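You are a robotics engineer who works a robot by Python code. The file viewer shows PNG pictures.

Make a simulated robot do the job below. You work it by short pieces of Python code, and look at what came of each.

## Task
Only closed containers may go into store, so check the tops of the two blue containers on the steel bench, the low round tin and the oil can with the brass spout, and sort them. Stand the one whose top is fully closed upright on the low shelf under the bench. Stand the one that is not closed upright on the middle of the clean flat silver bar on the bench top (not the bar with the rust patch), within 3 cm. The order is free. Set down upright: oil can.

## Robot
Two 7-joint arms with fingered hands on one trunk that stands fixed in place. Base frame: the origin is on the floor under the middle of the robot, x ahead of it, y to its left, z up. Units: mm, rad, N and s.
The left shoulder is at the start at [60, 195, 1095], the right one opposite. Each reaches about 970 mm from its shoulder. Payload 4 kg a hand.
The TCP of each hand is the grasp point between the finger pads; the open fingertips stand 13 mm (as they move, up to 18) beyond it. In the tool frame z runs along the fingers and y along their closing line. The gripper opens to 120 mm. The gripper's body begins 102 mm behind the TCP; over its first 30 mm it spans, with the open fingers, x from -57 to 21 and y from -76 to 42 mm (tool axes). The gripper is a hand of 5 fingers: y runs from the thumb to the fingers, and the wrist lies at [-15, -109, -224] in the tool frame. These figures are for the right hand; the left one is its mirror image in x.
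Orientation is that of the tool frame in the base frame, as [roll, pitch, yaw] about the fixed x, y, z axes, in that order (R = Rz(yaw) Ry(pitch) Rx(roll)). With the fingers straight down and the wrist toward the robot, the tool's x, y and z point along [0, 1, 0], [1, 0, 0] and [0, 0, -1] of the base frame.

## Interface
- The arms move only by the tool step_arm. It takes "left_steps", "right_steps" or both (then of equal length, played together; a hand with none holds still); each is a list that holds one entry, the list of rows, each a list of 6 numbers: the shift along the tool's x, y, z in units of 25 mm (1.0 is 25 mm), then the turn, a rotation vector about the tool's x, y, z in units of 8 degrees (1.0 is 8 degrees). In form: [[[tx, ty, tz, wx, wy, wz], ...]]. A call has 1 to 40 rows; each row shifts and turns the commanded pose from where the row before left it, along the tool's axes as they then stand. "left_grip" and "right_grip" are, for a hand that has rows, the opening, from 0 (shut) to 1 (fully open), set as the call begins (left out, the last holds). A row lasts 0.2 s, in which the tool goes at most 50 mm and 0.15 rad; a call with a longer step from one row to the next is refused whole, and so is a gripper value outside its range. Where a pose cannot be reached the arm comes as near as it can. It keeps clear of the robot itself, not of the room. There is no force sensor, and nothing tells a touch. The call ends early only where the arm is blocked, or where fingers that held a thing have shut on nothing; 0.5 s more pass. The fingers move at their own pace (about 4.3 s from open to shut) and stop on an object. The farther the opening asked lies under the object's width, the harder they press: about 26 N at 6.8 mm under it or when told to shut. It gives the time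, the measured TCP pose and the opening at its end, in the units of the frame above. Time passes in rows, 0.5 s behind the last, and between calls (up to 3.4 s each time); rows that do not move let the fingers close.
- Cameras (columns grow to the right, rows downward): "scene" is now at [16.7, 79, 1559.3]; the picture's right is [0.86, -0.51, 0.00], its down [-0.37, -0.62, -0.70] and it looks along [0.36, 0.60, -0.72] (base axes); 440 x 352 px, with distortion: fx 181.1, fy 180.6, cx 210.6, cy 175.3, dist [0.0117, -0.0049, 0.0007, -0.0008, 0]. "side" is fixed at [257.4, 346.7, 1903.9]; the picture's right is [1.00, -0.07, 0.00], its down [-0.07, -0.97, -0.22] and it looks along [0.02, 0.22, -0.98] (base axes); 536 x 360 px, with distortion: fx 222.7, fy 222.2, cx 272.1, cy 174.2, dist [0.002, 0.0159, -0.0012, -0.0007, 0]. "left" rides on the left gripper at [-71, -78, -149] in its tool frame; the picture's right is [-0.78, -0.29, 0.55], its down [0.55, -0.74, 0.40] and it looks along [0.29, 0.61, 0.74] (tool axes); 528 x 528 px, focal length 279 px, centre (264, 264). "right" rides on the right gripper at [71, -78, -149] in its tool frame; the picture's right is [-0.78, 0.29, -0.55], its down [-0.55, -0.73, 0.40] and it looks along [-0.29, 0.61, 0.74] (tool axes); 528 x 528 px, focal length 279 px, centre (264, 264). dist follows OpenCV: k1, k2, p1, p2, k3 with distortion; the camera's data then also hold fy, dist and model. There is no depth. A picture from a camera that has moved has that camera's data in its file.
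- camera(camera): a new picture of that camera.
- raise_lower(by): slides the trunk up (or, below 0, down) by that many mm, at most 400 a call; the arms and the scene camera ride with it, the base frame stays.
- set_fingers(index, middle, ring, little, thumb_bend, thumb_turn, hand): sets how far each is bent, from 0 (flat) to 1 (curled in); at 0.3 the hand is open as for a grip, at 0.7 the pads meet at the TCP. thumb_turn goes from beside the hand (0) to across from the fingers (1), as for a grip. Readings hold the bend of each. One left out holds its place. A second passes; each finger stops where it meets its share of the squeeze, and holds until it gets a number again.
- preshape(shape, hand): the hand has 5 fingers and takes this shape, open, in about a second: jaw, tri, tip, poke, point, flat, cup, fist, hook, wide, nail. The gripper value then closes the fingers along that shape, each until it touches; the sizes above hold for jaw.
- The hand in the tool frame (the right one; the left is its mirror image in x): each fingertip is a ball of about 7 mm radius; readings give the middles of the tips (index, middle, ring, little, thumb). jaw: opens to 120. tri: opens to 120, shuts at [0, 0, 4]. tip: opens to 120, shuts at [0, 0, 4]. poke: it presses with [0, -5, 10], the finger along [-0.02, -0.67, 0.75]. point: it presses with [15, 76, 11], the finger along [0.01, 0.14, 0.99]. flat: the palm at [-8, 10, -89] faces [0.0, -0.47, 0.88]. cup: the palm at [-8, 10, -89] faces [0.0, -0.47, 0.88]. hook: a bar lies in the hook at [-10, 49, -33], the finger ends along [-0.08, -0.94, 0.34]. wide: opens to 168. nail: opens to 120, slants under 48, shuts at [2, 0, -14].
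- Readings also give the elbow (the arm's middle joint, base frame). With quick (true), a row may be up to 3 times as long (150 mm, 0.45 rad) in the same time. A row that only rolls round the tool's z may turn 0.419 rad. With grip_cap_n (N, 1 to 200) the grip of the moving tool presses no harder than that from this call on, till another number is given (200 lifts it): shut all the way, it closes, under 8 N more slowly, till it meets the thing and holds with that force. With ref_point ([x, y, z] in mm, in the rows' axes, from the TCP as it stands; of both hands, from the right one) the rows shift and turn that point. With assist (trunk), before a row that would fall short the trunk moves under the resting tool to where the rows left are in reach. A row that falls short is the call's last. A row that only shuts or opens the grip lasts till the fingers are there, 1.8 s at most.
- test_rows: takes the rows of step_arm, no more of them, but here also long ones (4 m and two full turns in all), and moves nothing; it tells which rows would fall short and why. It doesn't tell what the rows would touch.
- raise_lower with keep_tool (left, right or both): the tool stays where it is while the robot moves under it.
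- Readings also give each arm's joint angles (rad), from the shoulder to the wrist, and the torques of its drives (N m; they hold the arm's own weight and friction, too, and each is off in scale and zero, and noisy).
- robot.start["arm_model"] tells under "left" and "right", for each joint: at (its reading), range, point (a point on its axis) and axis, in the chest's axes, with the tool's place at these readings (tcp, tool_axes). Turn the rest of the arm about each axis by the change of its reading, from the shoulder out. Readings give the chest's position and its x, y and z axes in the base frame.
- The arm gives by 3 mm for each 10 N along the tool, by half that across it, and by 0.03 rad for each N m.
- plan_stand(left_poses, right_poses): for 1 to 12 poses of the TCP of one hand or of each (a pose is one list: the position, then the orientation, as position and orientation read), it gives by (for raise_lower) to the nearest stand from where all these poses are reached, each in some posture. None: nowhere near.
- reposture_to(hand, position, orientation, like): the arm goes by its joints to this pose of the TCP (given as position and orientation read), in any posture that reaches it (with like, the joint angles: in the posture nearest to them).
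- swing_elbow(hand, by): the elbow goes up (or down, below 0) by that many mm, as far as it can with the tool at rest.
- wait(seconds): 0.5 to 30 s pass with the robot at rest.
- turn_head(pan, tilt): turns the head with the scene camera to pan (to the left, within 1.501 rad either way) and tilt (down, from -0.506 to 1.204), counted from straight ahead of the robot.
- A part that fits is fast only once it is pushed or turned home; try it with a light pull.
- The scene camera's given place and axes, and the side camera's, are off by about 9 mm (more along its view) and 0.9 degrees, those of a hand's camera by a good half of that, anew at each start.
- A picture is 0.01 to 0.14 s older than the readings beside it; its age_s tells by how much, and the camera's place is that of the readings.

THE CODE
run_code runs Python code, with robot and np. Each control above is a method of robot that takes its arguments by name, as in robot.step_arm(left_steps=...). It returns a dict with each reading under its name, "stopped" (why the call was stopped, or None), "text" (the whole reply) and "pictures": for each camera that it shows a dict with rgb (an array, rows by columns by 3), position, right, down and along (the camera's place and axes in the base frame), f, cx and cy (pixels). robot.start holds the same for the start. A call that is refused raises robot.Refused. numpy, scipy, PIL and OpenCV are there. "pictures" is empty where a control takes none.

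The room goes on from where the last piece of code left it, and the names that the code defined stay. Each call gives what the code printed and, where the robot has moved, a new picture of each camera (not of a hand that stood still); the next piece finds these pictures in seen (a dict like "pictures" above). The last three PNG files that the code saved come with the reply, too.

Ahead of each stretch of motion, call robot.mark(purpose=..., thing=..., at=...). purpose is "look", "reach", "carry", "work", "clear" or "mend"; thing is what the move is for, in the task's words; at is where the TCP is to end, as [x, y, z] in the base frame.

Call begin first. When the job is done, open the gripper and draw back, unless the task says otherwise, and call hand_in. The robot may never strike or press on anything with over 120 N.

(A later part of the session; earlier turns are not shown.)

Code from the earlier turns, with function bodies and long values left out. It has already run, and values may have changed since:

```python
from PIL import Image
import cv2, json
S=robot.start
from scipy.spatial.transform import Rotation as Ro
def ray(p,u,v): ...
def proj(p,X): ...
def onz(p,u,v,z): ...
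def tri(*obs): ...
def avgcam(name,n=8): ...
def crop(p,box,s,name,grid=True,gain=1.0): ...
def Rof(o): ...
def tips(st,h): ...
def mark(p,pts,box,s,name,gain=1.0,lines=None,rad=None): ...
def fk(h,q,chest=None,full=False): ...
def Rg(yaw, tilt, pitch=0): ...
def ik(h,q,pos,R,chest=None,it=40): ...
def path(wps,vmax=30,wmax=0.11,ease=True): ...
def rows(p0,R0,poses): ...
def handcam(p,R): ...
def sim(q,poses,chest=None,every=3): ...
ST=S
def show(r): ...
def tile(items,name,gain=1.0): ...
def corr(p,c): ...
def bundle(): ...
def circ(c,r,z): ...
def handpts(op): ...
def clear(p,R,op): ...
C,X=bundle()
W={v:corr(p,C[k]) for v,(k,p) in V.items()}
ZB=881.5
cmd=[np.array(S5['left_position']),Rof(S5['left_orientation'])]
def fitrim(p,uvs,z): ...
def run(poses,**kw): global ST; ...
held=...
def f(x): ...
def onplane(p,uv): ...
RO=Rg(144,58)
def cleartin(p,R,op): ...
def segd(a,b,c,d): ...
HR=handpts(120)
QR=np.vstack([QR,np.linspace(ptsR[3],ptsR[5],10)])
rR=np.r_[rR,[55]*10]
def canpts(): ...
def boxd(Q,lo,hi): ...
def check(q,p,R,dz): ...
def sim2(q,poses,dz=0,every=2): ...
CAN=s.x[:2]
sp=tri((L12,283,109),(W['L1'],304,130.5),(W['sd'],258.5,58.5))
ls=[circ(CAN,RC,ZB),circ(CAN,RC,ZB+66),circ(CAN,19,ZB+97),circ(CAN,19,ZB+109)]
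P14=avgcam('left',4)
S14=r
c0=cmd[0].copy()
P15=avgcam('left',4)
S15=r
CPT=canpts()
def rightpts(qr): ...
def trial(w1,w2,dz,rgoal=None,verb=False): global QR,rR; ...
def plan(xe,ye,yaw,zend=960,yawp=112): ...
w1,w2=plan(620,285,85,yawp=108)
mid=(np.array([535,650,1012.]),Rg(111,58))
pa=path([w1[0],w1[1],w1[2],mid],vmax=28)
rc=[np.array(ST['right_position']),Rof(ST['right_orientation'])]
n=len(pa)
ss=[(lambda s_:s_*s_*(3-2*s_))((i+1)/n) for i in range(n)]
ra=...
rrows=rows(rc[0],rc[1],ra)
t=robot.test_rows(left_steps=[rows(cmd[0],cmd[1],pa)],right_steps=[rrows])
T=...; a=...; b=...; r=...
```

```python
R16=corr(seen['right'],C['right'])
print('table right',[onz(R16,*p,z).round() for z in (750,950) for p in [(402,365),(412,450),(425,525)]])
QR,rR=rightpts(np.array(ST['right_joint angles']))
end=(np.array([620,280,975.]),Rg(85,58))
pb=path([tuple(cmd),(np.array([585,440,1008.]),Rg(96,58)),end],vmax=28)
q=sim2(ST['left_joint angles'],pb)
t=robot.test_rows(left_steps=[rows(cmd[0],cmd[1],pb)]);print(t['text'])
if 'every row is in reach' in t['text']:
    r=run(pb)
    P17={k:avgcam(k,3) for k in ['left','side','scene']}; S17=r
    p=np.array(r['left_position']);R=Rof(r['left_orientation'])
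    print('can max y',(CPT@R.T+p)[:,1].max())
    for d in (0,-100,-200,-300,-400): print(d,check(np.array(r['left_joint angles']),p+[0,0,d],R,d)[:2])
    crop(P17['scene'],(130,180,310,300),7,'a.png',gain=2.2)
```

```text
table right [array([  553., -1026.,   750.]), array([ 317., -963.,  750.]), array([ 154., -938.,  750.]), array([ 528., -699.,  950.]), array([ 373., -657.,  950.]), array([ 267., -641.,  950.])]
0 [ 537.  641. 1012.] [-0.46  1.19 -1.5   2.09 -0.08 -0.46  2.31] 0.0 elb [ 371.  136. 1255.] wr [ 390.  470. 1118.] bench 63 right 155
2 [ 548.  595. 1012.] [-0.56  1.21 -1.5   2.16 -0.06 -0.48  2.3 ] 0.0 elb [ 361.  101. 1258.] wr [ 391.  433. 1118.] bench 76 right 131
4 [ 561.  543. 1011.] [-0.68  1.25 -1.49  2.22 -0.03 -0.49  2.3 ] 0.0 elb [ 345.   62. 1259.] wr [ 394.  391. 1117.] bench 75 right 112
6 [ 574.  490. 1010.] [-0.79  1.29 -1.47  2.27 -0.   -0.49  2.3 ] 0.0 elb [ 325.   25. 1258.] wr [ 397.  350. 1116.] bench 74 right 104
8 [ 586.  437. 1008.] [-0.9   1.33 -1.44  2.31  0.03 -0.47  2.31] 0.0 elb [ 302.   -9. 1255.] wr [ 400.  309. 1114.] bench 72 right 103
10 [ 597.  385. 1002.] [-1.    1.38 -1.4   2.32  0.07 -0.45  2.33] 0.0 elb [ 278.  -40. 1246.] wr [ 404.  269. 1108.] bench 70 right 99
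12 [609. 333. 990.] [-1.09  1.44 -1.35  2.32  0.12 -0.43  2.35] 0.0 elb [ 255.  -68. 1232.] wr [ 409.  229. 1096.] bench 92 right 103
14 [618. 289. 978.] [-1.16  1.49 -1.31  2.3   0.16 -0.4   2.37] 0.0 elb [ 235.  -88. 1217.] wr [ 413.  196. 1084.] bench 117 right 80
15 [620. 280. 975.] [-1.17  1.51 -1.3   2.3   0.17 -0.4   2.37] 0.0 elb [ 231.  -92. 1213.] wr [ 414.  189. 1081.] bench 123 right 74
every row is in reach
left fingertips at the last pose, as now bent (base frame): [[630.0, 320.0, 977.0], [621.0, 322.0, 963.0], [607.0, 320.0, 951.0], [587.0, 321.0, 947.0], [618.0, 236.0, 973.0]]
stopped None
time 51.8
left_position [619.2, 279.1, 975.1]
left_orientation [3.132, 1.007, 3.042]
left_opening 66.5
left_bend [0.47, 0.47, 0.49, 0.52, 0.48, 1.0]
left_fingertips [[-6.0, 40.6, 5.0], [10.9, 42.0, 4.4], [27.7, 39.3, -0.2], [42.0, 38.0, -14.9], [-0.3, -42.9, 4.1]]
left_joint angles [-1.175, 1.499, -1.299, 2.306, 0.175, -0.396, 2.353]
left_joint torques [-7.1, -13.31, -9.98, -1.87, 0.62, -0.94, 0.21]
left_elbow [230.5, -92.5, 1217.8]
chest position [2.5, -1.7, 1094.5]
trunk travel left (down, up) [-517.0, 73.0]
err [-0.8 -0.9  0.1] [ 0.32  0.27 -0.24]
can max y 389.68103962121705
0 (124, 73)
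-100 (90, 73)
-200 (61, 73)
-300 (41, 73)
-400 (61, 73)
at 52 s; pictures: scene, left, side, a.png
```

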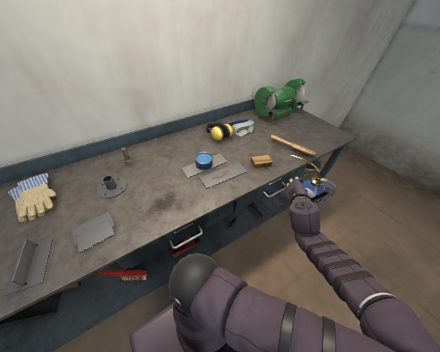

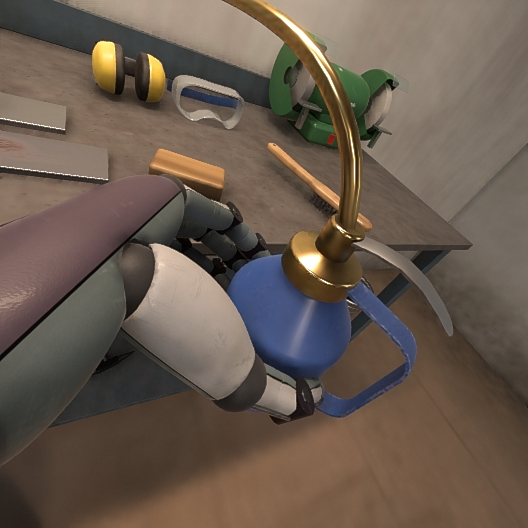

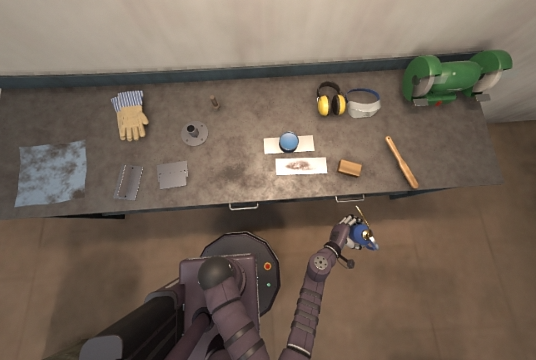

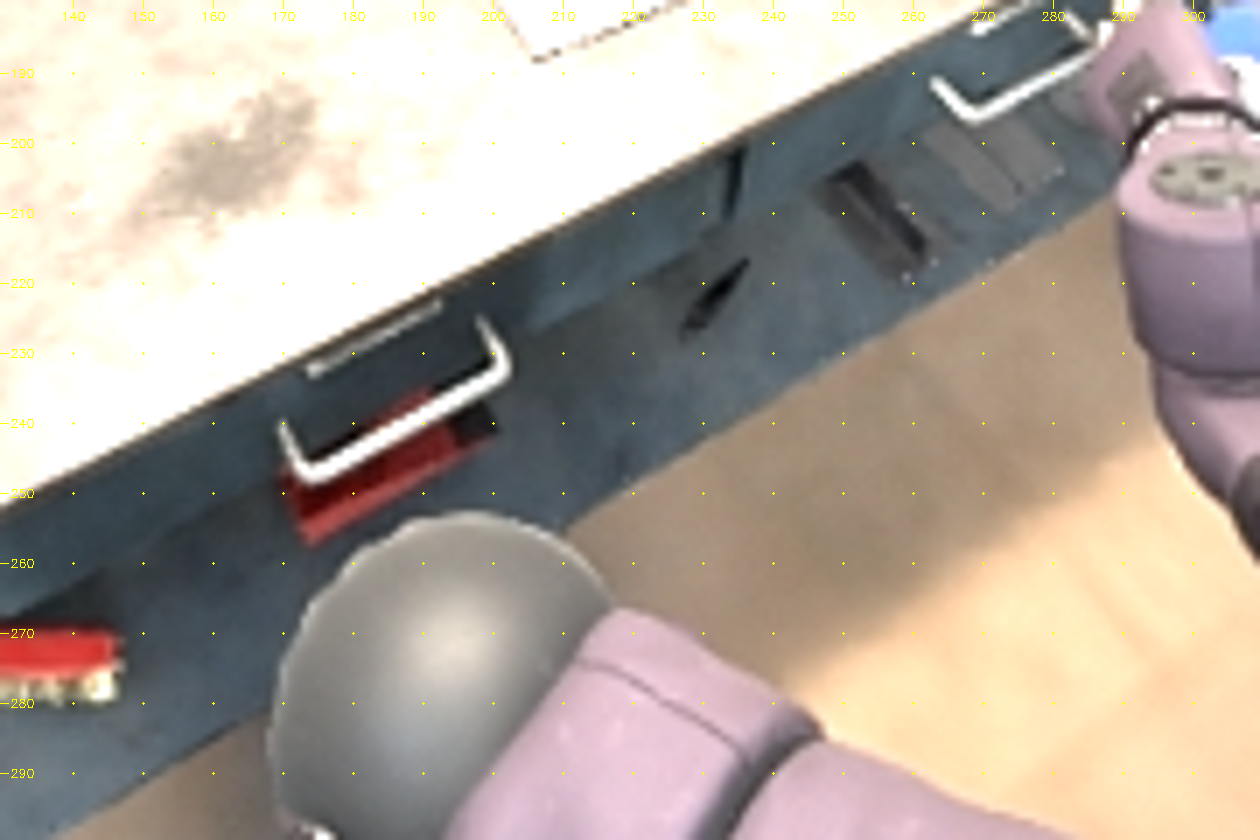

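```python
spt=held(S14,ST)(sp[0]); print(spt,proj(W['sd'],spt),onz(W['sd'],356.5,206.5,spt[2]))
if spt[1]<405:
    robot.mark(purpose='carry',thing='oil can',at=[410,570,300])
    r=robot.raise_lower(by=-400); show(r); print(r['text'][:300]); ST=r
    dzt=r['chest position'][2]-S17['chest position'][2]; print(dzt)
    cmd[0]=cmd[0]+[0,0,-400]
    P18={k:avgcam(k,8) for k in ['left','scene','right']}; S18=r
    crop(P18['scene'],(100,110,320,270),6,'a.png',gain=2.0)
    crop(P18['left'],(0,0,528,528),2,'b.png',gain=1.3)
```

```text
[ 566.82548078  386.13056743 1107.4768385 ] [[356.82360939 204.46582054]] [ 564.54394117  379.1139278  1107.4768385 ]
stopped None
time 57.0
left_position [618.0, 279.0, 575.9]
left_orientation [3.132, 1.008, 3.042]
left_opening 66.4
left_bend [0.47, 0.47, 0.49, 0.52, 0.48, 1.0]
left_fingertips [[-6.0, 40.6, 5.0], [10.9, 42.0, 4.4], [27.7, 39.3, -0.2], [42.0, 38.0, -14.9], [-0.3, -42.9, 4.1]]
left_joint angles [-1.176, 1.501, -1.302, 2.309, 0.161, -0.4, 2.367]
left_joint torques [-7.65, -12.21, -10.22, -1.4, 0.63, -0.76, 0.29]
left_elbow [230.8, -91.4, 814.8]
chest position [1.7, 0.3, 694.8]
trunk travel left (down, up) [-117.0, 473.0]
time: 57.0
left_position: [618.0, 279.0, 575.9]
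left_orientation: [3.132, 1.008, 3.042]
left_opening: 66.4
left_shape: jaw
left_bend: [0.47, 0.47, 0.49, 0.52, 0.48, 1.0]
left_fingertips: [[-6.0, 40.6, 5.0], [10.9, 42.0, 4.4], [27.7, 39.3, -0.2], [42.0, 38.0, -14.9], [-0.3, -42.9, 4.1]]
left_joint an
-399.70000000000005
at 57 s; pictures: scene, right, left, side, a.png, b.png
```

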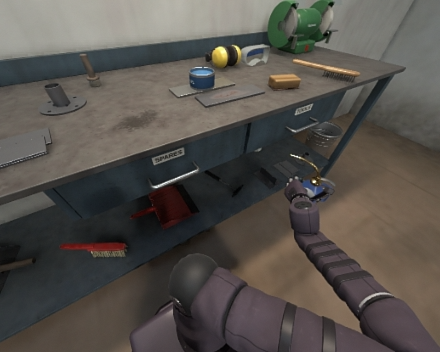

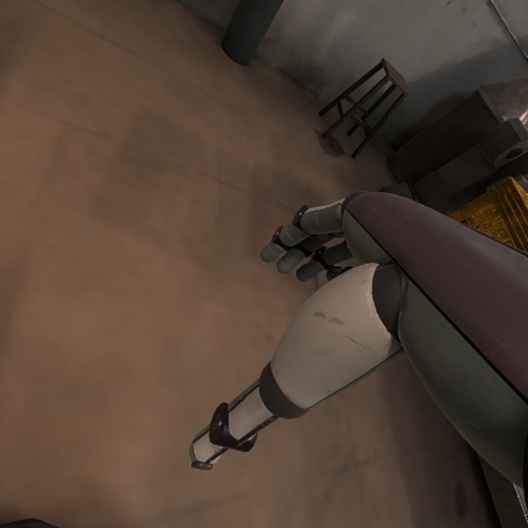

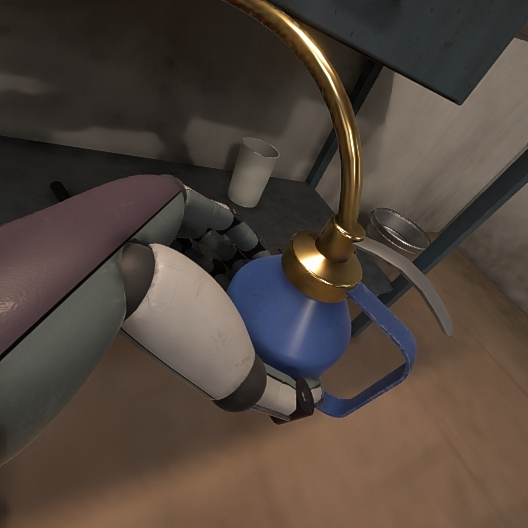

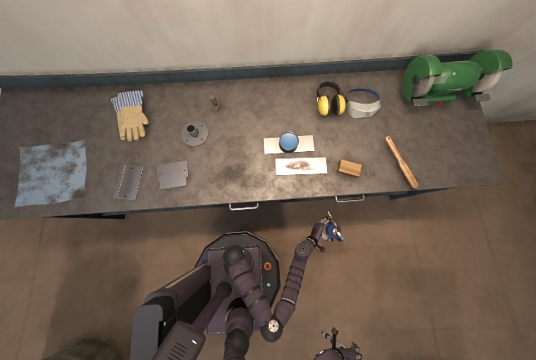

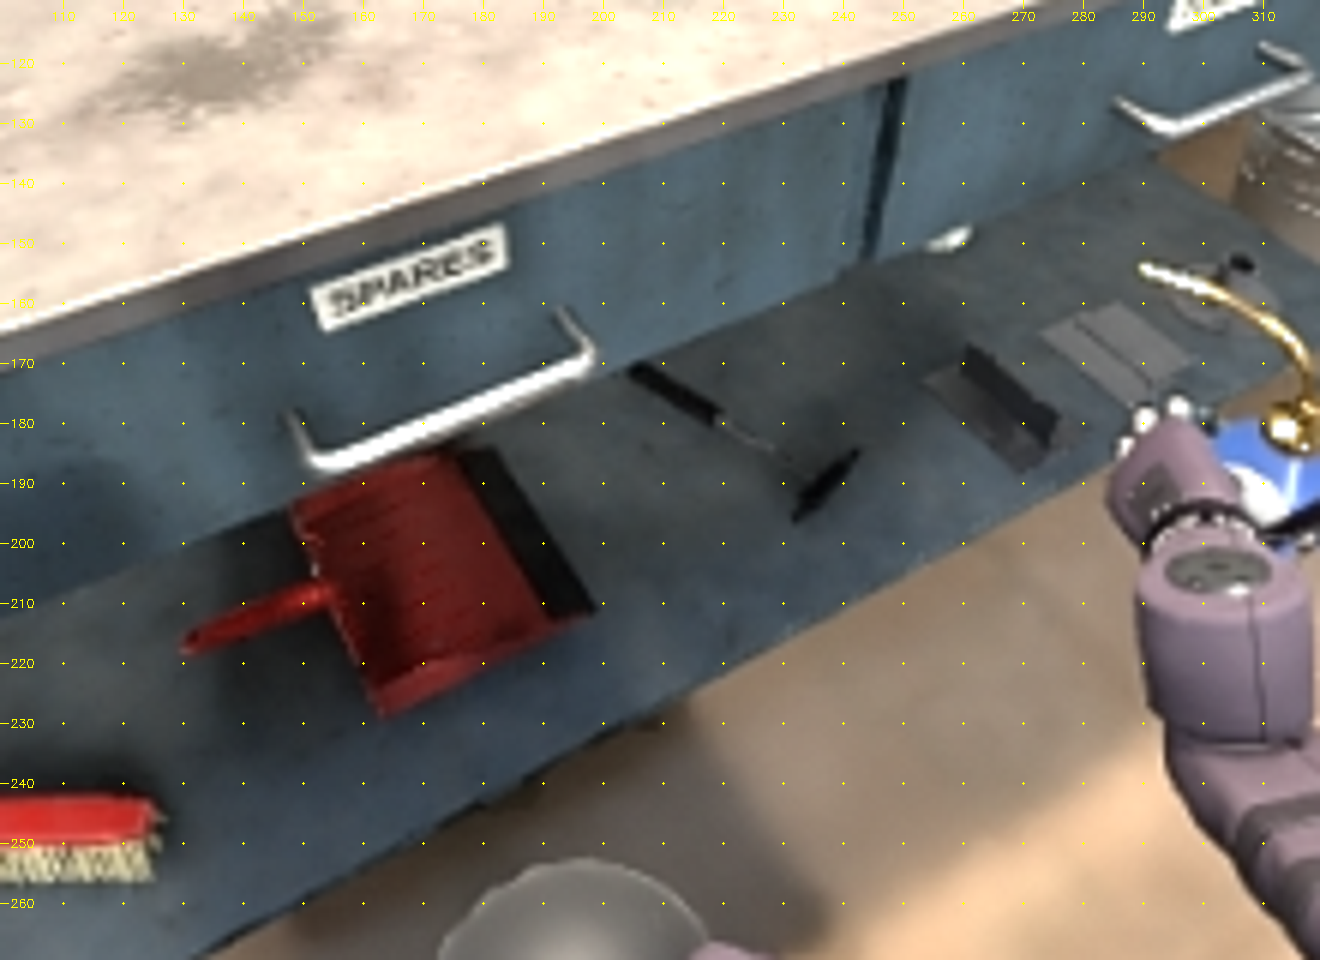

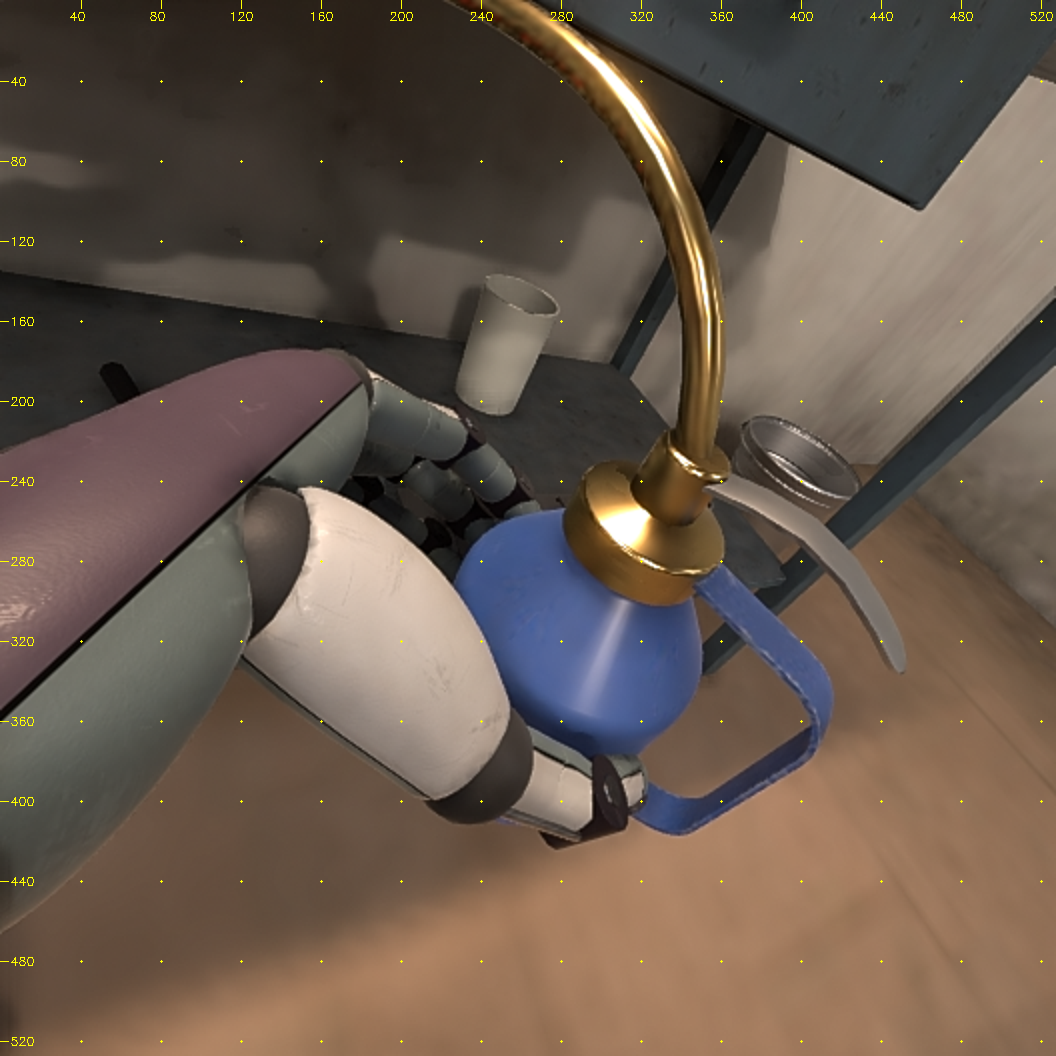

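```python
for n,P in [('17',P17),('18',P18)]:
    W['sc'+n]=corr(P['scene'],C['scene']); W['L'+n]=corr(P['left'],C['left'])
print('shelf corner',tri((W['L18'],392,288),(W['R0'],126.5,170),(W['sc'],306.5,194.5)))
print('foot',tri((W['L18'],353,337),(W['R0'],122.5,204.3),(W['sc'],299,212)))
print('pan corner',tri((W['sc18'],199,211),(W['sc17'],200.5,240.8)))
print('pan back',tri((W['sc18'],163,229),(W['sc17'],173.5,257.5)))
print('hammer tip',tri((W['sc18'],204.5,171),(W['L18'],54,184)))
print('head',tri((W['sc18'],231.8,196),(W['sc17'],227,227.8)),tri((W['sc18'],242.5,184.7),(W['sc17'],236.3,216.7)))
print('T',tri((W['sc18'],270,188.3),(W['sc17'],257.5,220.5),(W['R0'],14,256.5)))
print('drawer corner',tri((W['L18'],460,103),(W['R0'],81,135)))
tile([(P17['left'],(30,330,230,450),5),(P18['left'],(340,250,420,350),5)],'a.png',gain=1.8)
```

```text
shelf corner (array([1287.9,  493.2,  258.9]), [3.5, 0.3, 3.8])
foot (array([1279.4,  462. ,   25.4]), [5.3, 2.6, 5.6])
pan corner (array([271.9, 613.9, 241. ]), [1.9, 1.9])
pan back (array([ 53.5, 592.7, 276. ]), [0.6, 0.6])
hammer tip (array([450.5, 857.8, 270.9]), [1.3, 1.3])
head (array([489. , 591.5, 263.4]), [0.2, 0.2]) (array([618.3, 644.5, 238.6]), [1.8, 1.8])
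T (array([735.5, 521.7, 258. ]), [1.0, 0.7, 1.3])
drawer corner (array([923.7, 469. , 712.5]), [0.8, 0.8])
at 57 s; pictures: a.png
```

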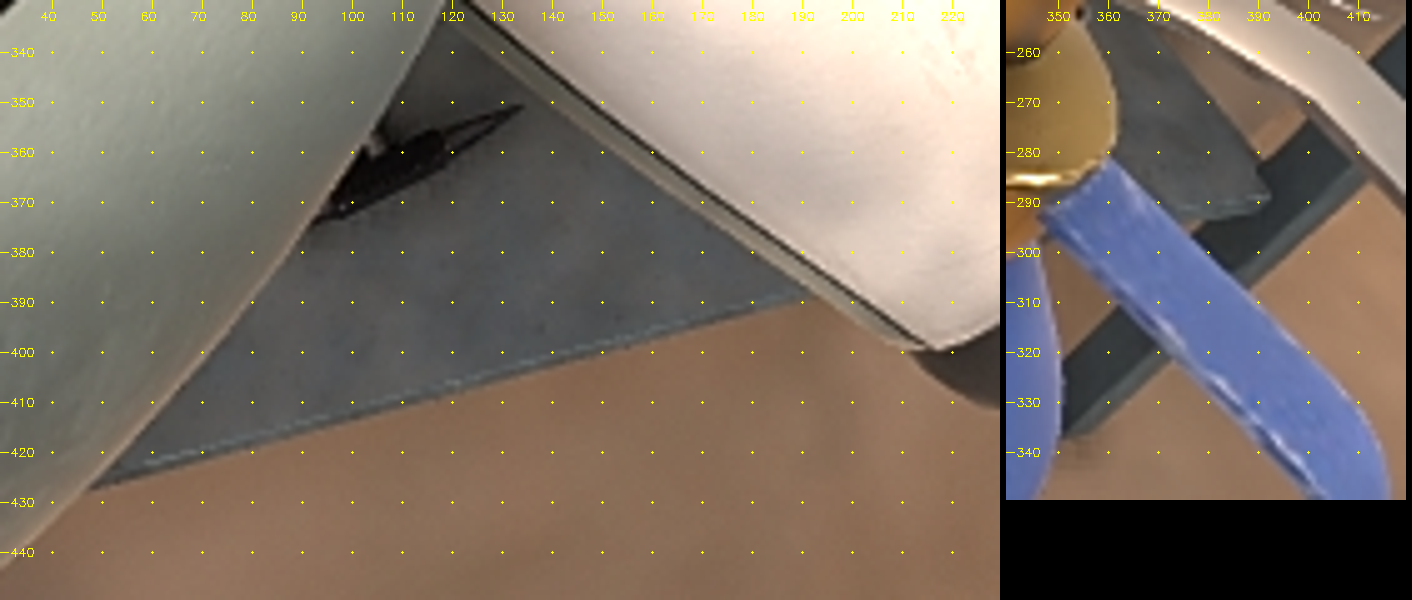

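```python
RP=Rg(112,58)
above=np.array([392,575,358.])
pc=path([tuple(cmd),(np.array([560,370,455.]),Rg(94,58)),(np.array([440,525,380.]),Rg(108,58)),(above,RP)],vmax=27)
q=sim2(ST['left_joint angles'],pc+[(above+[0,5,-60],RP)],-400)
t=robot.test_rows(left_steps=[rows(cmd[0],cmd[1],pc+[(above+[0,5,-65],RP)])]);print(t['text'])
if 'every row is in reach' in t['text']:
    robot.mark(purpose='carry',thing='oil can',at=[390,580,305])
    r=run(pc)
    P19={k:avgcam(k,8) for k in ['left','scene']}; S19=r
    crop(P19['scene'],(150,130,320,270),7,'a.png',gain=2.0)
    crop(P19['left'],(0,0,528,528),2,'b.png',gain=1.3)
```

```text
0 [617. 284. 567.] [-1.16  1.53 -1.28  2.3   0.18 -0.41  2.38] 0.0 elb [235. -93. 806.] wr [412. 192. 673.] bench 64 right 76
2 [603. 307. 528.] [-1.09  1.61 -1.22  2.3   0.27 -0.46  2.41] 0.0 elb [253. -93. 770.] wr [402. 205. 634.] bench 48 right 88
4 [584. 336. 489.] [-1.02  1.7  -1.16  2.29  0.36 -0.51  2.44] 0.0 elb [272. -87. 732.] wr [388. 224. 595.] bench 59 right 101
6 [562. 367. 457.] [-0.94  1.77 -1.12  2.29  0.42 -0.56  2.46] 0.0 elb [290. -75. 701.] wr [372. 246. 563.] bench 87 right 117
8 [537. 402. 434.] [-0.85  1.82 -1.09  2.28  0.47 -0.61  2.48] 0.0 elb [308. -58. 677.] wr [354. 270. 540.] bench 110 right 122
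10 [508. 441. 415.] [-0.75  1.86 -1.08  2.28  0.5  -0.67  2.5 ] 0.0 elb [328. -34. 655.] wr [334. 298. 521.] bench 129 right 132
12 [476. 482. 398.] [-0.63  1.89 -1.07  2.27  0.51 -0.73  2.52] 0.0 elb [347.  -4. 633.] wr [311. 328. 504.] bench 140 right 152
14 [444. 520. 382.] [-0.5   1.92 -1.08  2.25  0.52 -0.78  2.55] 0.0 elb [362.  29. 611.] wr [288. 357. 488.] bench 142 right 181
16 [411. 557. 366.] [-0.37  1.95 -1.09  2.22  0.53 -0.84  2.57] 0.0 elb [372.  64. 587.] wr [263. 386. 472.] bench 153 right 217
18 [392. 575. 358.] [-0.3   1.96 -1.1   2.2   0.53 -0.87  2.58] 0.0 elb [375.  84. 575.] wr [249. 400. 464.] bench 161 right 235
19 [392. 580. 298.] [-0.24  2.06 -1.07  2.03  0.67 -0.81  2.5 ] 0.0 elb [362.  94. 539.] wr [249. 405. 404.] bench 165 right 238
every row is in reach
left fingertips at the last pose, as now bent (base frame): [[383.0, 621.0, 296.0], [374.0, 619.0, 281.0], [363.0, 611.0, 270.0], [345.0, 602.0, 266.0], [410.0, 542.0, 291.0]]
stopped None
time 62.0
left_position [389.9, 574.4, 359.6]
left_orientation [3.137, 1.012, -2.759]
left_opening 66.4
left_bend [0.47, 0.47, 0.49, 0.52, 0.48, 1.0]
left_fingertips [[-6.0, 40.6, 5.0], [10.9, 42.0, 4.4], [27.7, 39.3, -0.2], [42.0, 38.0, -14.9], [-0.3, -42.9, 4.1]]
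left_joint angles [-0.22, 1.731, -1.021, 2.201, 0.567, -0.949, 2.306]
left_joint torques [-7.94, -13.77, -8.76, 4.54, 1.78, -0.84, 0.21]
left_elbow [403.0, 128.5, 638.8]
chest position [0.8, -0.3, 694.5]
trunk travel left (down, up) [-117.0, 473.0]
err [-2.1 -0.6  1.6] [0.12 0.07 0.14]
at 62 s; pictures: scene, left, side, a.png, b.png
```

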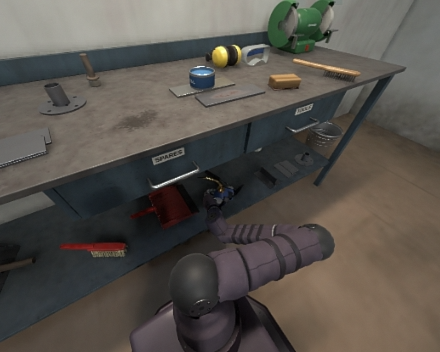

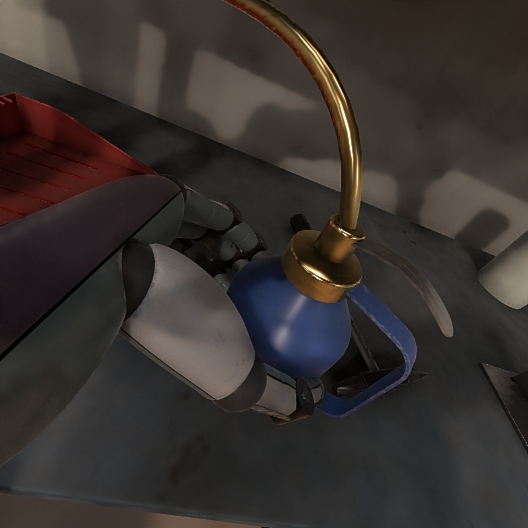

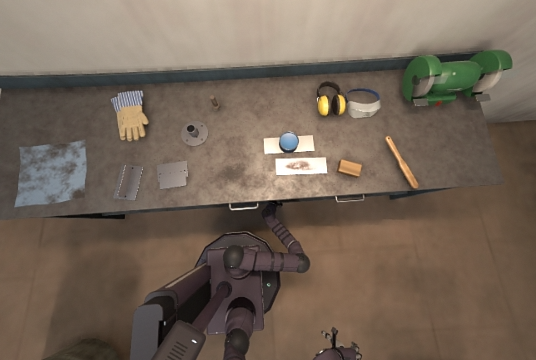

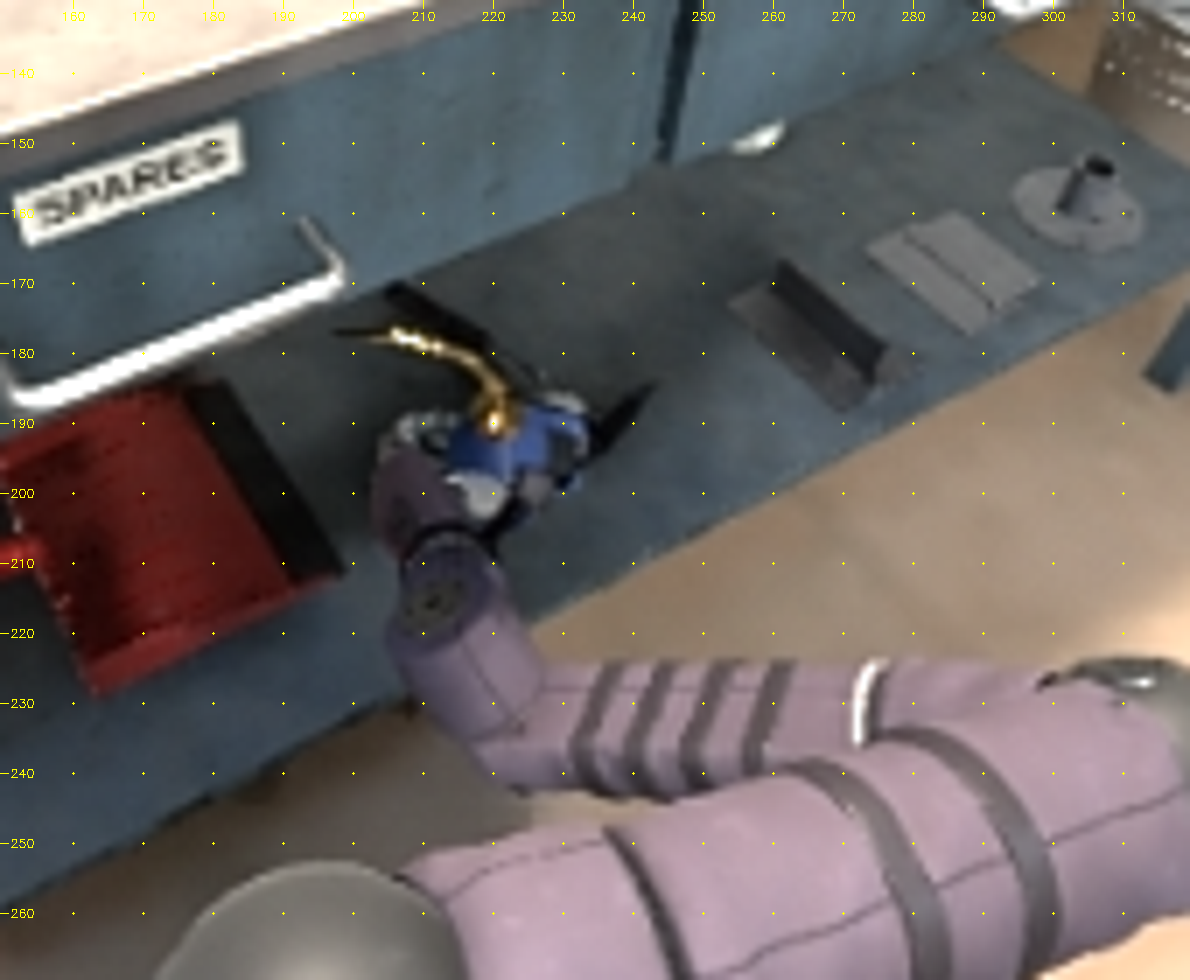

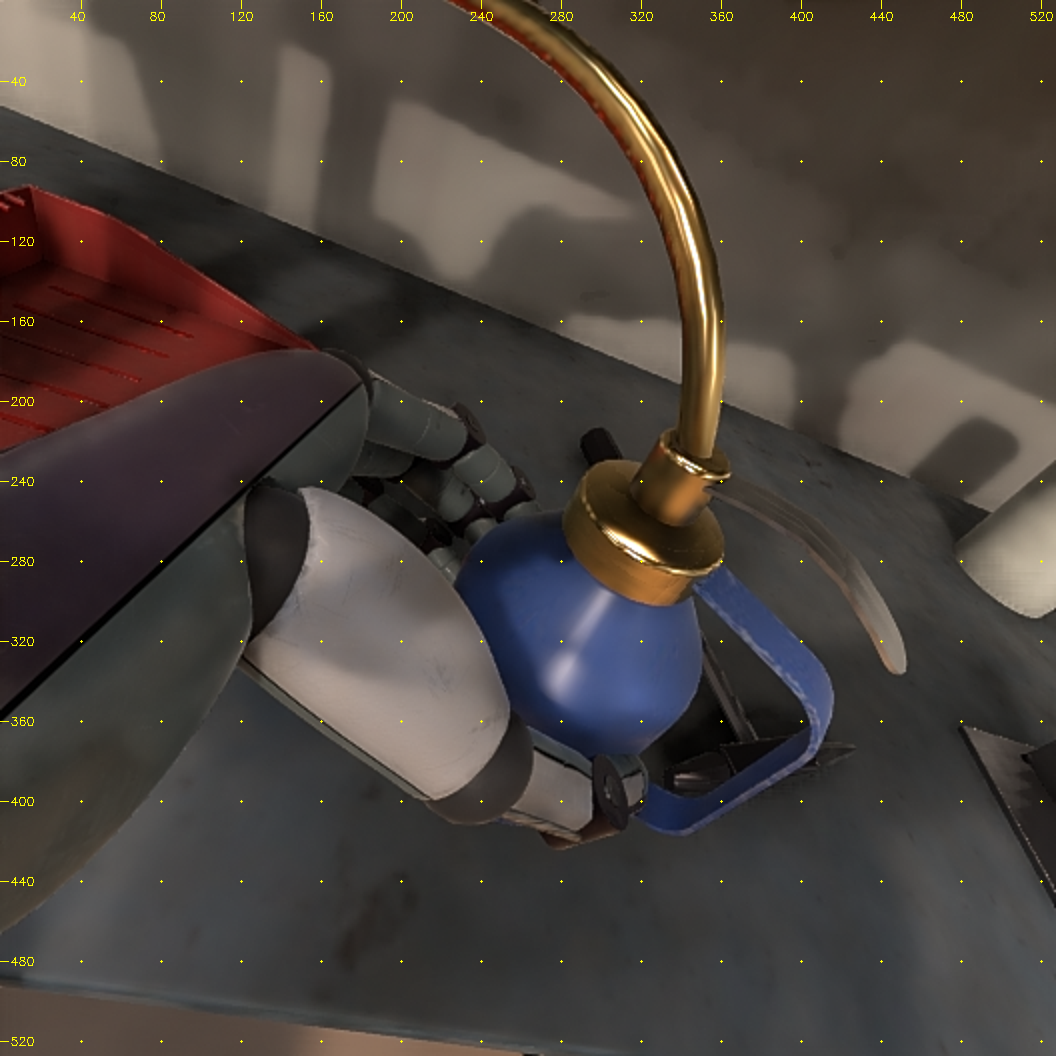

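```python
W['sc19']=corr(P19['scene'],C['scene']); W['L19']=corr(P19['left'],C['left'])
print('hammer point',tri((W['L19'],428,372.5),(W['L17'],135,350.3),(W['sc19'],243.3,184.3)))
print('hammer tip',tri((W['sc18'],204.5,171),(W['L18'],54,184),(W['L19'],296,216.5)))
print('T corner',tri((W['L19'],481.5,362.5),(W['sc19'],253.3,173)))
for z in (245,250,255,260,265):
    print(z,'front',[onz(W['L19'],*p,z)[:2].round().tolist() for p in [(5,487.5),(130,504),(260,521)]],[onz(W['L17'],*p,z)[:2].round().tolist() for p in [(60,422.5),(120,406.2),(185,388.5)]],[onz(W['sc19'],*p,z)[:2].round().tolist() for p in [(240,210),(280,189)]],
      'back',[onz(W['L19'],*p,z)[:2].round().tolist() for p in [(2,53.5),(280,166),(440,231)]],[onz(W['L18'],*p,z)[:2].round().tolist() for p in [(2,135),(200,166)]])
print('can bottom',held(S14,ST)(np.r_[CAN,ZB]))
tile([(P19['left'],(0,460,280,528),5)],'a.png',gain=2)
```

```text
hammer point (array([613.1, 632.9, 268.1]), [5.1, 3.4, 8.0])
hammer tip (array([450.5, 854.1, 275.8]), [3.2, 1.5, 3.1])
T corner (array([721.9, 671.5, 272.8]), [1.0, 1.0])
245 front [[267.0, 494.0], [338.0, 493.0], [427.0, 493.0]] [[438.0, 494.0], [567.0, 495.0], [739.0, 495.0]] [[480.0, 495.0], [797.0, 490.0]] back [[-141.0, 1103.0], [435.0, 1112.0], [910.0, 1118.0]] [[335.0, 1091.0], [844.0, 1085.0]]
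250 front [[268.0, 493.0], [338.0, 493.0], [426.0, 492.0]] [[438.0, 493.0], [566.0, 493.0], [737.0, 494.0]] [[477.0, 493.0], [793.0, 488.0]] back [[-132.0, 1091.0], [433.0, 1099.0], [898.0, 1105.0]] [[337.0, 1081.0], [840.0, 1075.0]]
255 front [[269.0, 493.0], [338.0, 492.0], [424.0, 492.0]] [[439.0, 491.0], [566.0, 491.0], [736.0, 492.0]] [[475.0, 491.0], [788.0, 486.0]] back [[-122.0, 1078.0], [431.0, 1086.0], [887.0, 1092.0]] [[339.0, 1072.0], [837.0, 1066.0]]
260 front [[271.0, 492.0], [338.0, 492.0], [422.0, 491.0]] [[439.0, 489.0], [566.0, 490.0], [735.0, 490.0]] [[472.0, 488.0], [784.0, 484.0]] back [[-113.0, 1065.0], [429.0, 1073.0], [875.0, 1079.0]] [[341.0, 1062.0], [833.0, 1056.0]]
265 front [[272.0, 492.0], [338.0, 491.0], [420.0, 491.0]] [[440.0, 488.0], [566.0, 488.0], [734.0, 489.0]] [[470.0, 486.0], [780.0, 481.0]] back [[-103.0, 1052.0], [427.0, 1060.0], [864.0, 1066.0]] [[343.0, 1053.0], [830.0, 1047.0]]
can bottom [392.30874489 574.57592244 309.90075045]
at 62 s; pictures: a.png
```

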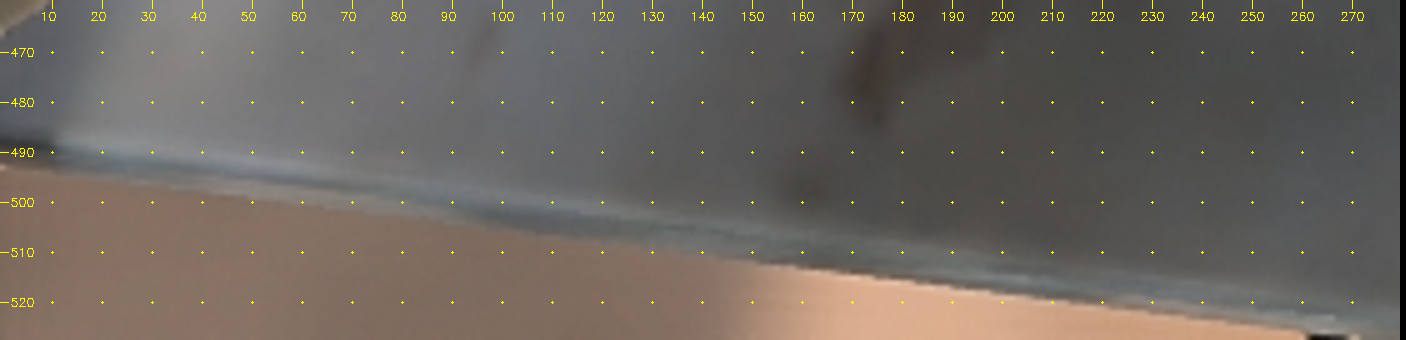

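```python
def fz(st,st0):
    ch=np.array(st['chest position']); p,R,pts,axs=fk('left',st['left_joint angles'],ch,True)
    return np.cross(axs,p-pts)[:,2]/1000
r=run(path([tuple(cmd),(cmd[0]+[-2,4,-45],RP)],vmax=11))
P20=avgcam('left',4); S20=r
print('can bottom',held(S14,ST)(np.r_[CAN,ZB]),fz(r,S19).round(2))
W['L20']=corr(P20,C['left'])
tile([(P19['left'],(200,190,440,450),3),(P20,(200,190,440,450),3)],'a.png',gain=1.6)
crop(P20,(0,0,528,528),2,'b.png',gain=1.5)
```

```text
stopped None
time 63.9
left_position [388.9, 578.2, 314.0]
left_orientation [3.137, 1.012, -2.761]
left_opening 66.5
left_bend [0.47, 0.47, 0.49, 0.52, 0.48, 1.0]
left_fingertips [[-6.0, 40.6, 5.0], [10.9, 42.0, 4.4], [27.3, 39.7, 0.6], [42.0, 38.0, -14.9], [0.4, -43.1, 3.8]]
left_joint angles [-0.131, 1.759, -0.96, 2.079, 0.648, -0.967, 2.204]
left_joint torques [-7.01, -14.52, -8.15, 4.37, 1.52, -1.2, 0.23]
left_elbow [402.6, 152.0, 616.4]
chest position [0.8, -0.3, 694.5]
trunk travel left (down, up) [-117.0, 473.0]
err [-1.1 -0.8  1. ] [0.12 0.07 0.03]
can bottom [391.30909192 578.3711046  264.30075045] [-0.11 -0.26 -0.44  0.11  0.17 -0.14  0.05]
at 64 s; pictures: scene, left, side, a.png, b.png
```

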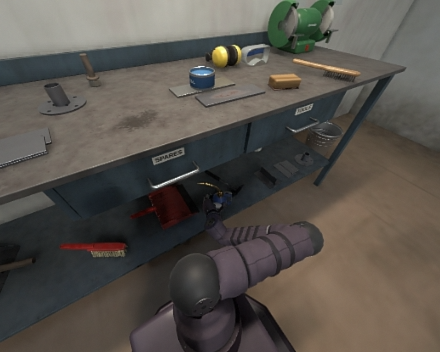

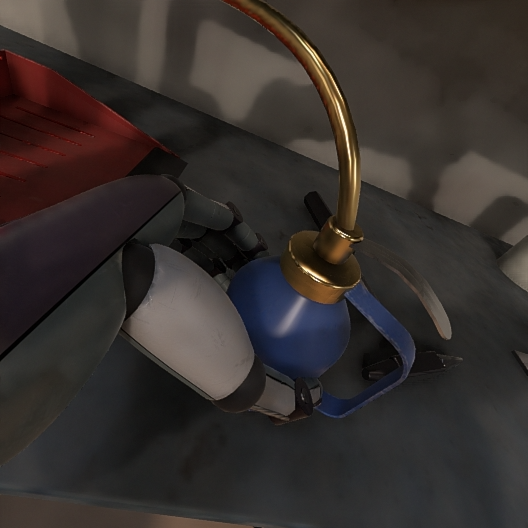

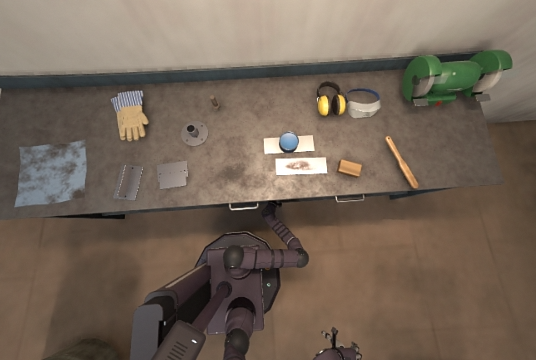

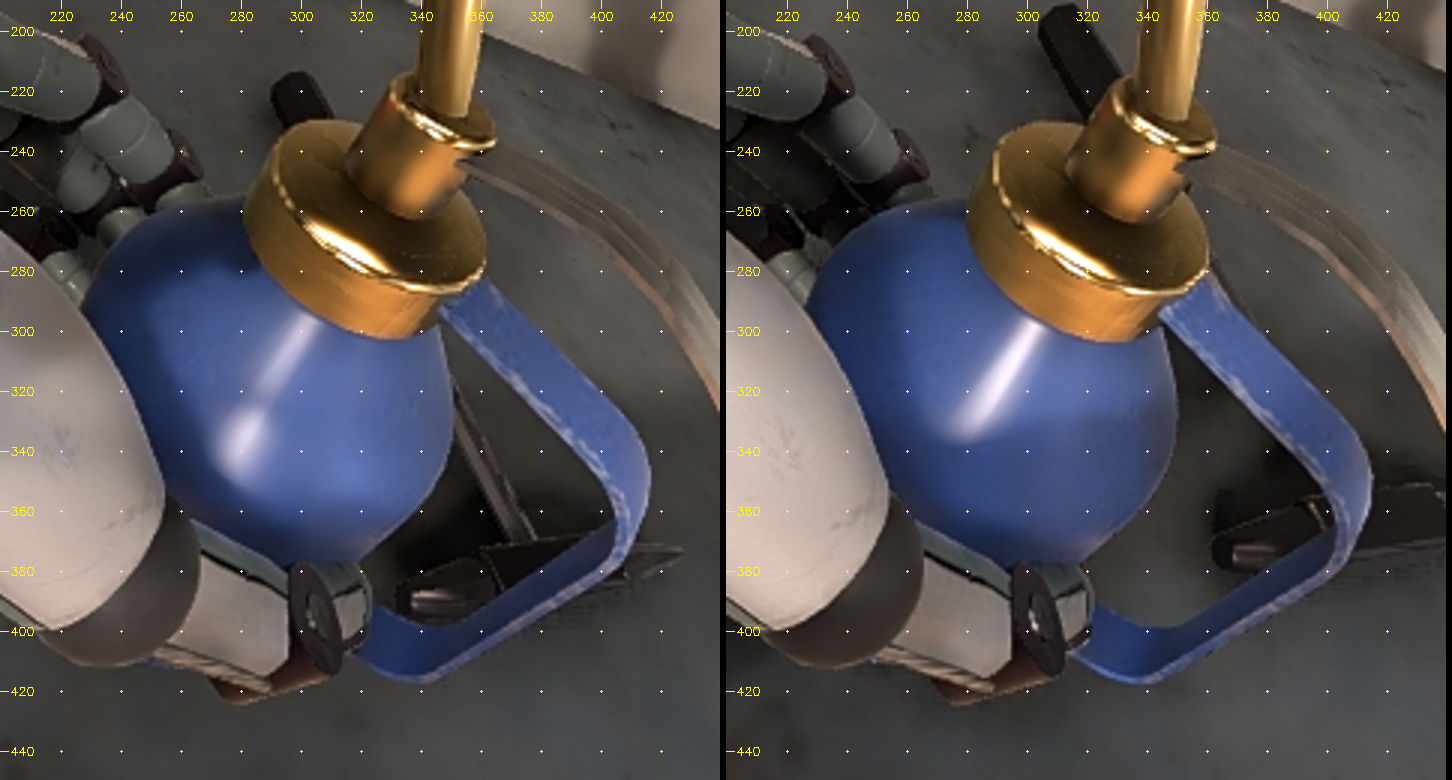

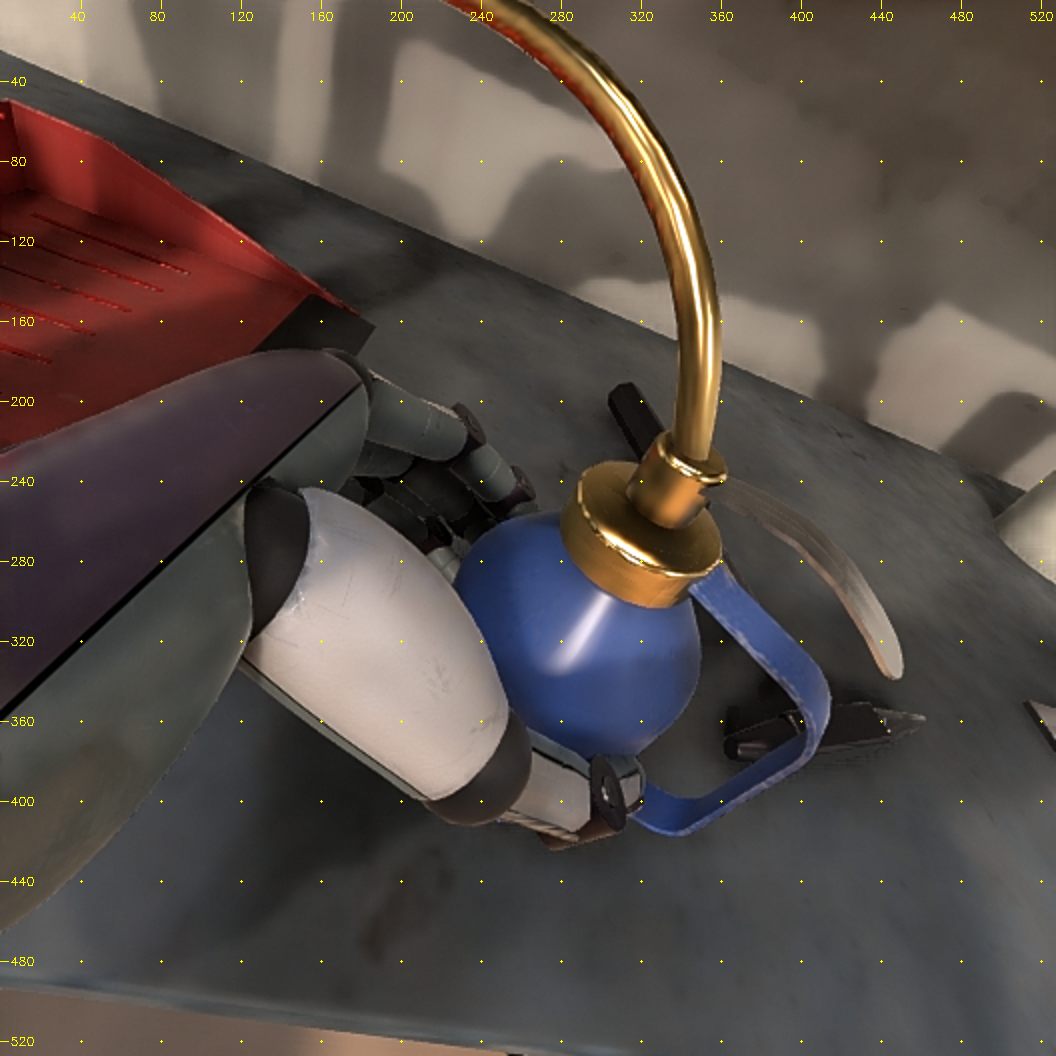

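```python
for n,a,b in [('point',(428,372.5),(463,358)),('T',(481.5,362.5),(513,349.5)),('rib1',(96,167.5),(93,135.5)),('rib2',(83,177.5),(81,144.5)),('rib3',(69,190),(65,154.5)),('tip',(296,216.5),(310,194))]:
    print(n,tri((W['L19'],*a),(W['L20'],*b)))
print('lip',tri((W['L20'],187,162.5),(W['sc19'],181.7,183.8)))
for z in (250,255,260,265): print(z,[onz(W['L19'],*p,z)[1].round() for p in [(2,53.5),(280,166),(440,231)]],[onz(W['L20'],*p,z)[1].round() for p in [(2,25),(280,144),(440,214)]])
# plane sweep on shelf texture
g19=cv2.GaussianBlur(P19['left']['rgb'].mean(2).astype(np.float32),(0,0),1); g20=cv2.GaussianBlur(P20['rgb'].mean(2).astype(np.float32),(0,0),1)
hp=lambda g:np.log(g+3)-cv2.GaussianBlur(np.log(g+3),(0,0),7)
h19,h20=hp(g19),hp(g20)
for box in [(370,430,510,500),(465,270,490,335),(150,430,350,485)]:
    uv=[(a,b) for a in range(box[0],box[2],2) for b in range(box[1],box[3],2)]
    rs=np.array([ray(W['L20'],*p)[1] for p in uv]); o=W['L20']['position']; v20=np.array([h20[b,a] for a,b in uv]); out=[]
    for z in range(230,290,4):
        Q=o+rs*((z-o[2])/rs[:,2])[:,None]; q_=proj(W['L19'],Q).astype(np.float32)
        v=cv2.remap(h19,q_[:,0][None],q_[:,1][None],cv2.INTER_LINEAR)[0]; out.append((z,round(float(np.corrcoef(v,v20)[0,1]),2)))
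    print(out)
```

```text
point (array([618.1, 635.8, 270.4]), [0.3, 0.3])
T (array([752.9, 689.8, 255.2]), [0.8, 0.8])
rib1 (array([163.4, 816.7, 263. ]), [1.1, 1.1])
rib2 (array([164. , 786. , 263.3]), [0.2, 0.2])
rib3 (array([169.9, 745.2, 270.2]), [0.1, 0.1])
tip (array([450.4, 853. , 279.7]), [0.8, 0.8])
lip (array([270.8, 837.8, 262.4]), [1.5, 1.5])
250 [np.float64(1091.0), np.float64(1099.0), np.float64(1105.0)] [np.float64(1099.0), np.float64(1103.0), np.float64(1095.0)]
255 [np.float64(1078.0), np.float64(1086.0), np.float64(1092.0)] [np.float64(1084.0), np.float64(1087.0), np.float64(1079.0)]
260 [np.float64(1065.0), np.float64(1073.0), np.float64(1079.0)] [np.float64(1068.0), np.float64(1071.0), np.float64(1064.0)]
265 [np.float64(1052.0), np.float64(1060.0), np.float64(1066.0)] [np.float64(1052.0), np.float64(1055.0), np.float64(1048.0)]
[(230, 0.52), (234, 0.58), (238, 0.64), (242, 0.7), (246, 0.76), (250, 0.79), (254, 0.8), (258, 0.76), (262, 0.69), (266, 0.58), (270, 0.46), (274, 0.35), (278, 0.24), (282, 0.15), (286, 0.09)]
[(230, 0.07), (234, 0.08), (238, 0.09), (242, 0.11), (246, 0.12), (250, 0.14), (254, 0.15), (258, 0.16), (262, 0.16), (266, 0.15), (270, 0.14), (274, 0.11), (278, 0.08), (282, 0.06), (286, 0.04)]
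[(230, 0.7), (234, 0.71), (238, 0.72), (242, 0.71), (246, 0.71), (250, 0.7), (254, 0.68), (258, 0.66), (262, 0.64), (266, 0.6), (270, 0.57), (274, 0.52), (278, 0.48), (282, 0.43), (286, 0.38)]
at 64 s; pictures: none, as the robot has not moved
```

```python
def lift_force(st,st0):
    j=fz(st,None); d=np.array(st['left_joint torques'])-np.array(st0['left_joint torques'])
    return -float(j@d/(j@j))
for d in (7,4,4):
    r=run([(cmd[0]+[0,0,-d*.55],RP),(cmd[0]+[0,0,-d],RP)])
    F=lift_force(r,S20); print('F',F,'bottom',held(S14,r)(np.r_[CAN,ZB]))
    if F>2.5 or r['stopped']: break
P21=avgcam('left',4); S21=r
tile([(P14,(200,190,440,450),3),(P21,(200,190,440,450),3)],'a.png',gain=1.4)
```

```text
stopped None
time 64.5
left_position [388.8, 580.2, 309.0]
left_orientation [3.128, 1.015, -2.769]
left_opening 65.7
left_bend [0.47, 0.47, 0.49, 0.52, 0.48, 1.0]
left_fingertips [[-6.0, 40.6, 5.0], [10.9, 42.0, 4.4], [27.2, 38.4, 0.7], [42.0, 38.0, -14.9], [-1.4, -43.1, 3.9]]
left_joint angles [-0.124, 1.765, -0.956, 2.066, 0.658, -0.967, 2.196]
left_joint torques [-5.26, -11.64, -4.52, 3.65, 0.26, 0.14, -0.11]
left_elbow [400.8, 154.4, 614.3]
chest position [0.6, -0.6, 694.8]
trunk travel left (down, up) [-117.0, 473.0]
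err [-1.2  1.2  3. ] [0.44 0.01 0.01]
F 9.103533926786497 bottom [391.26084989 580.64503542 259.30498447]
at 65 s; pictures: scene, left, side, a.png
```

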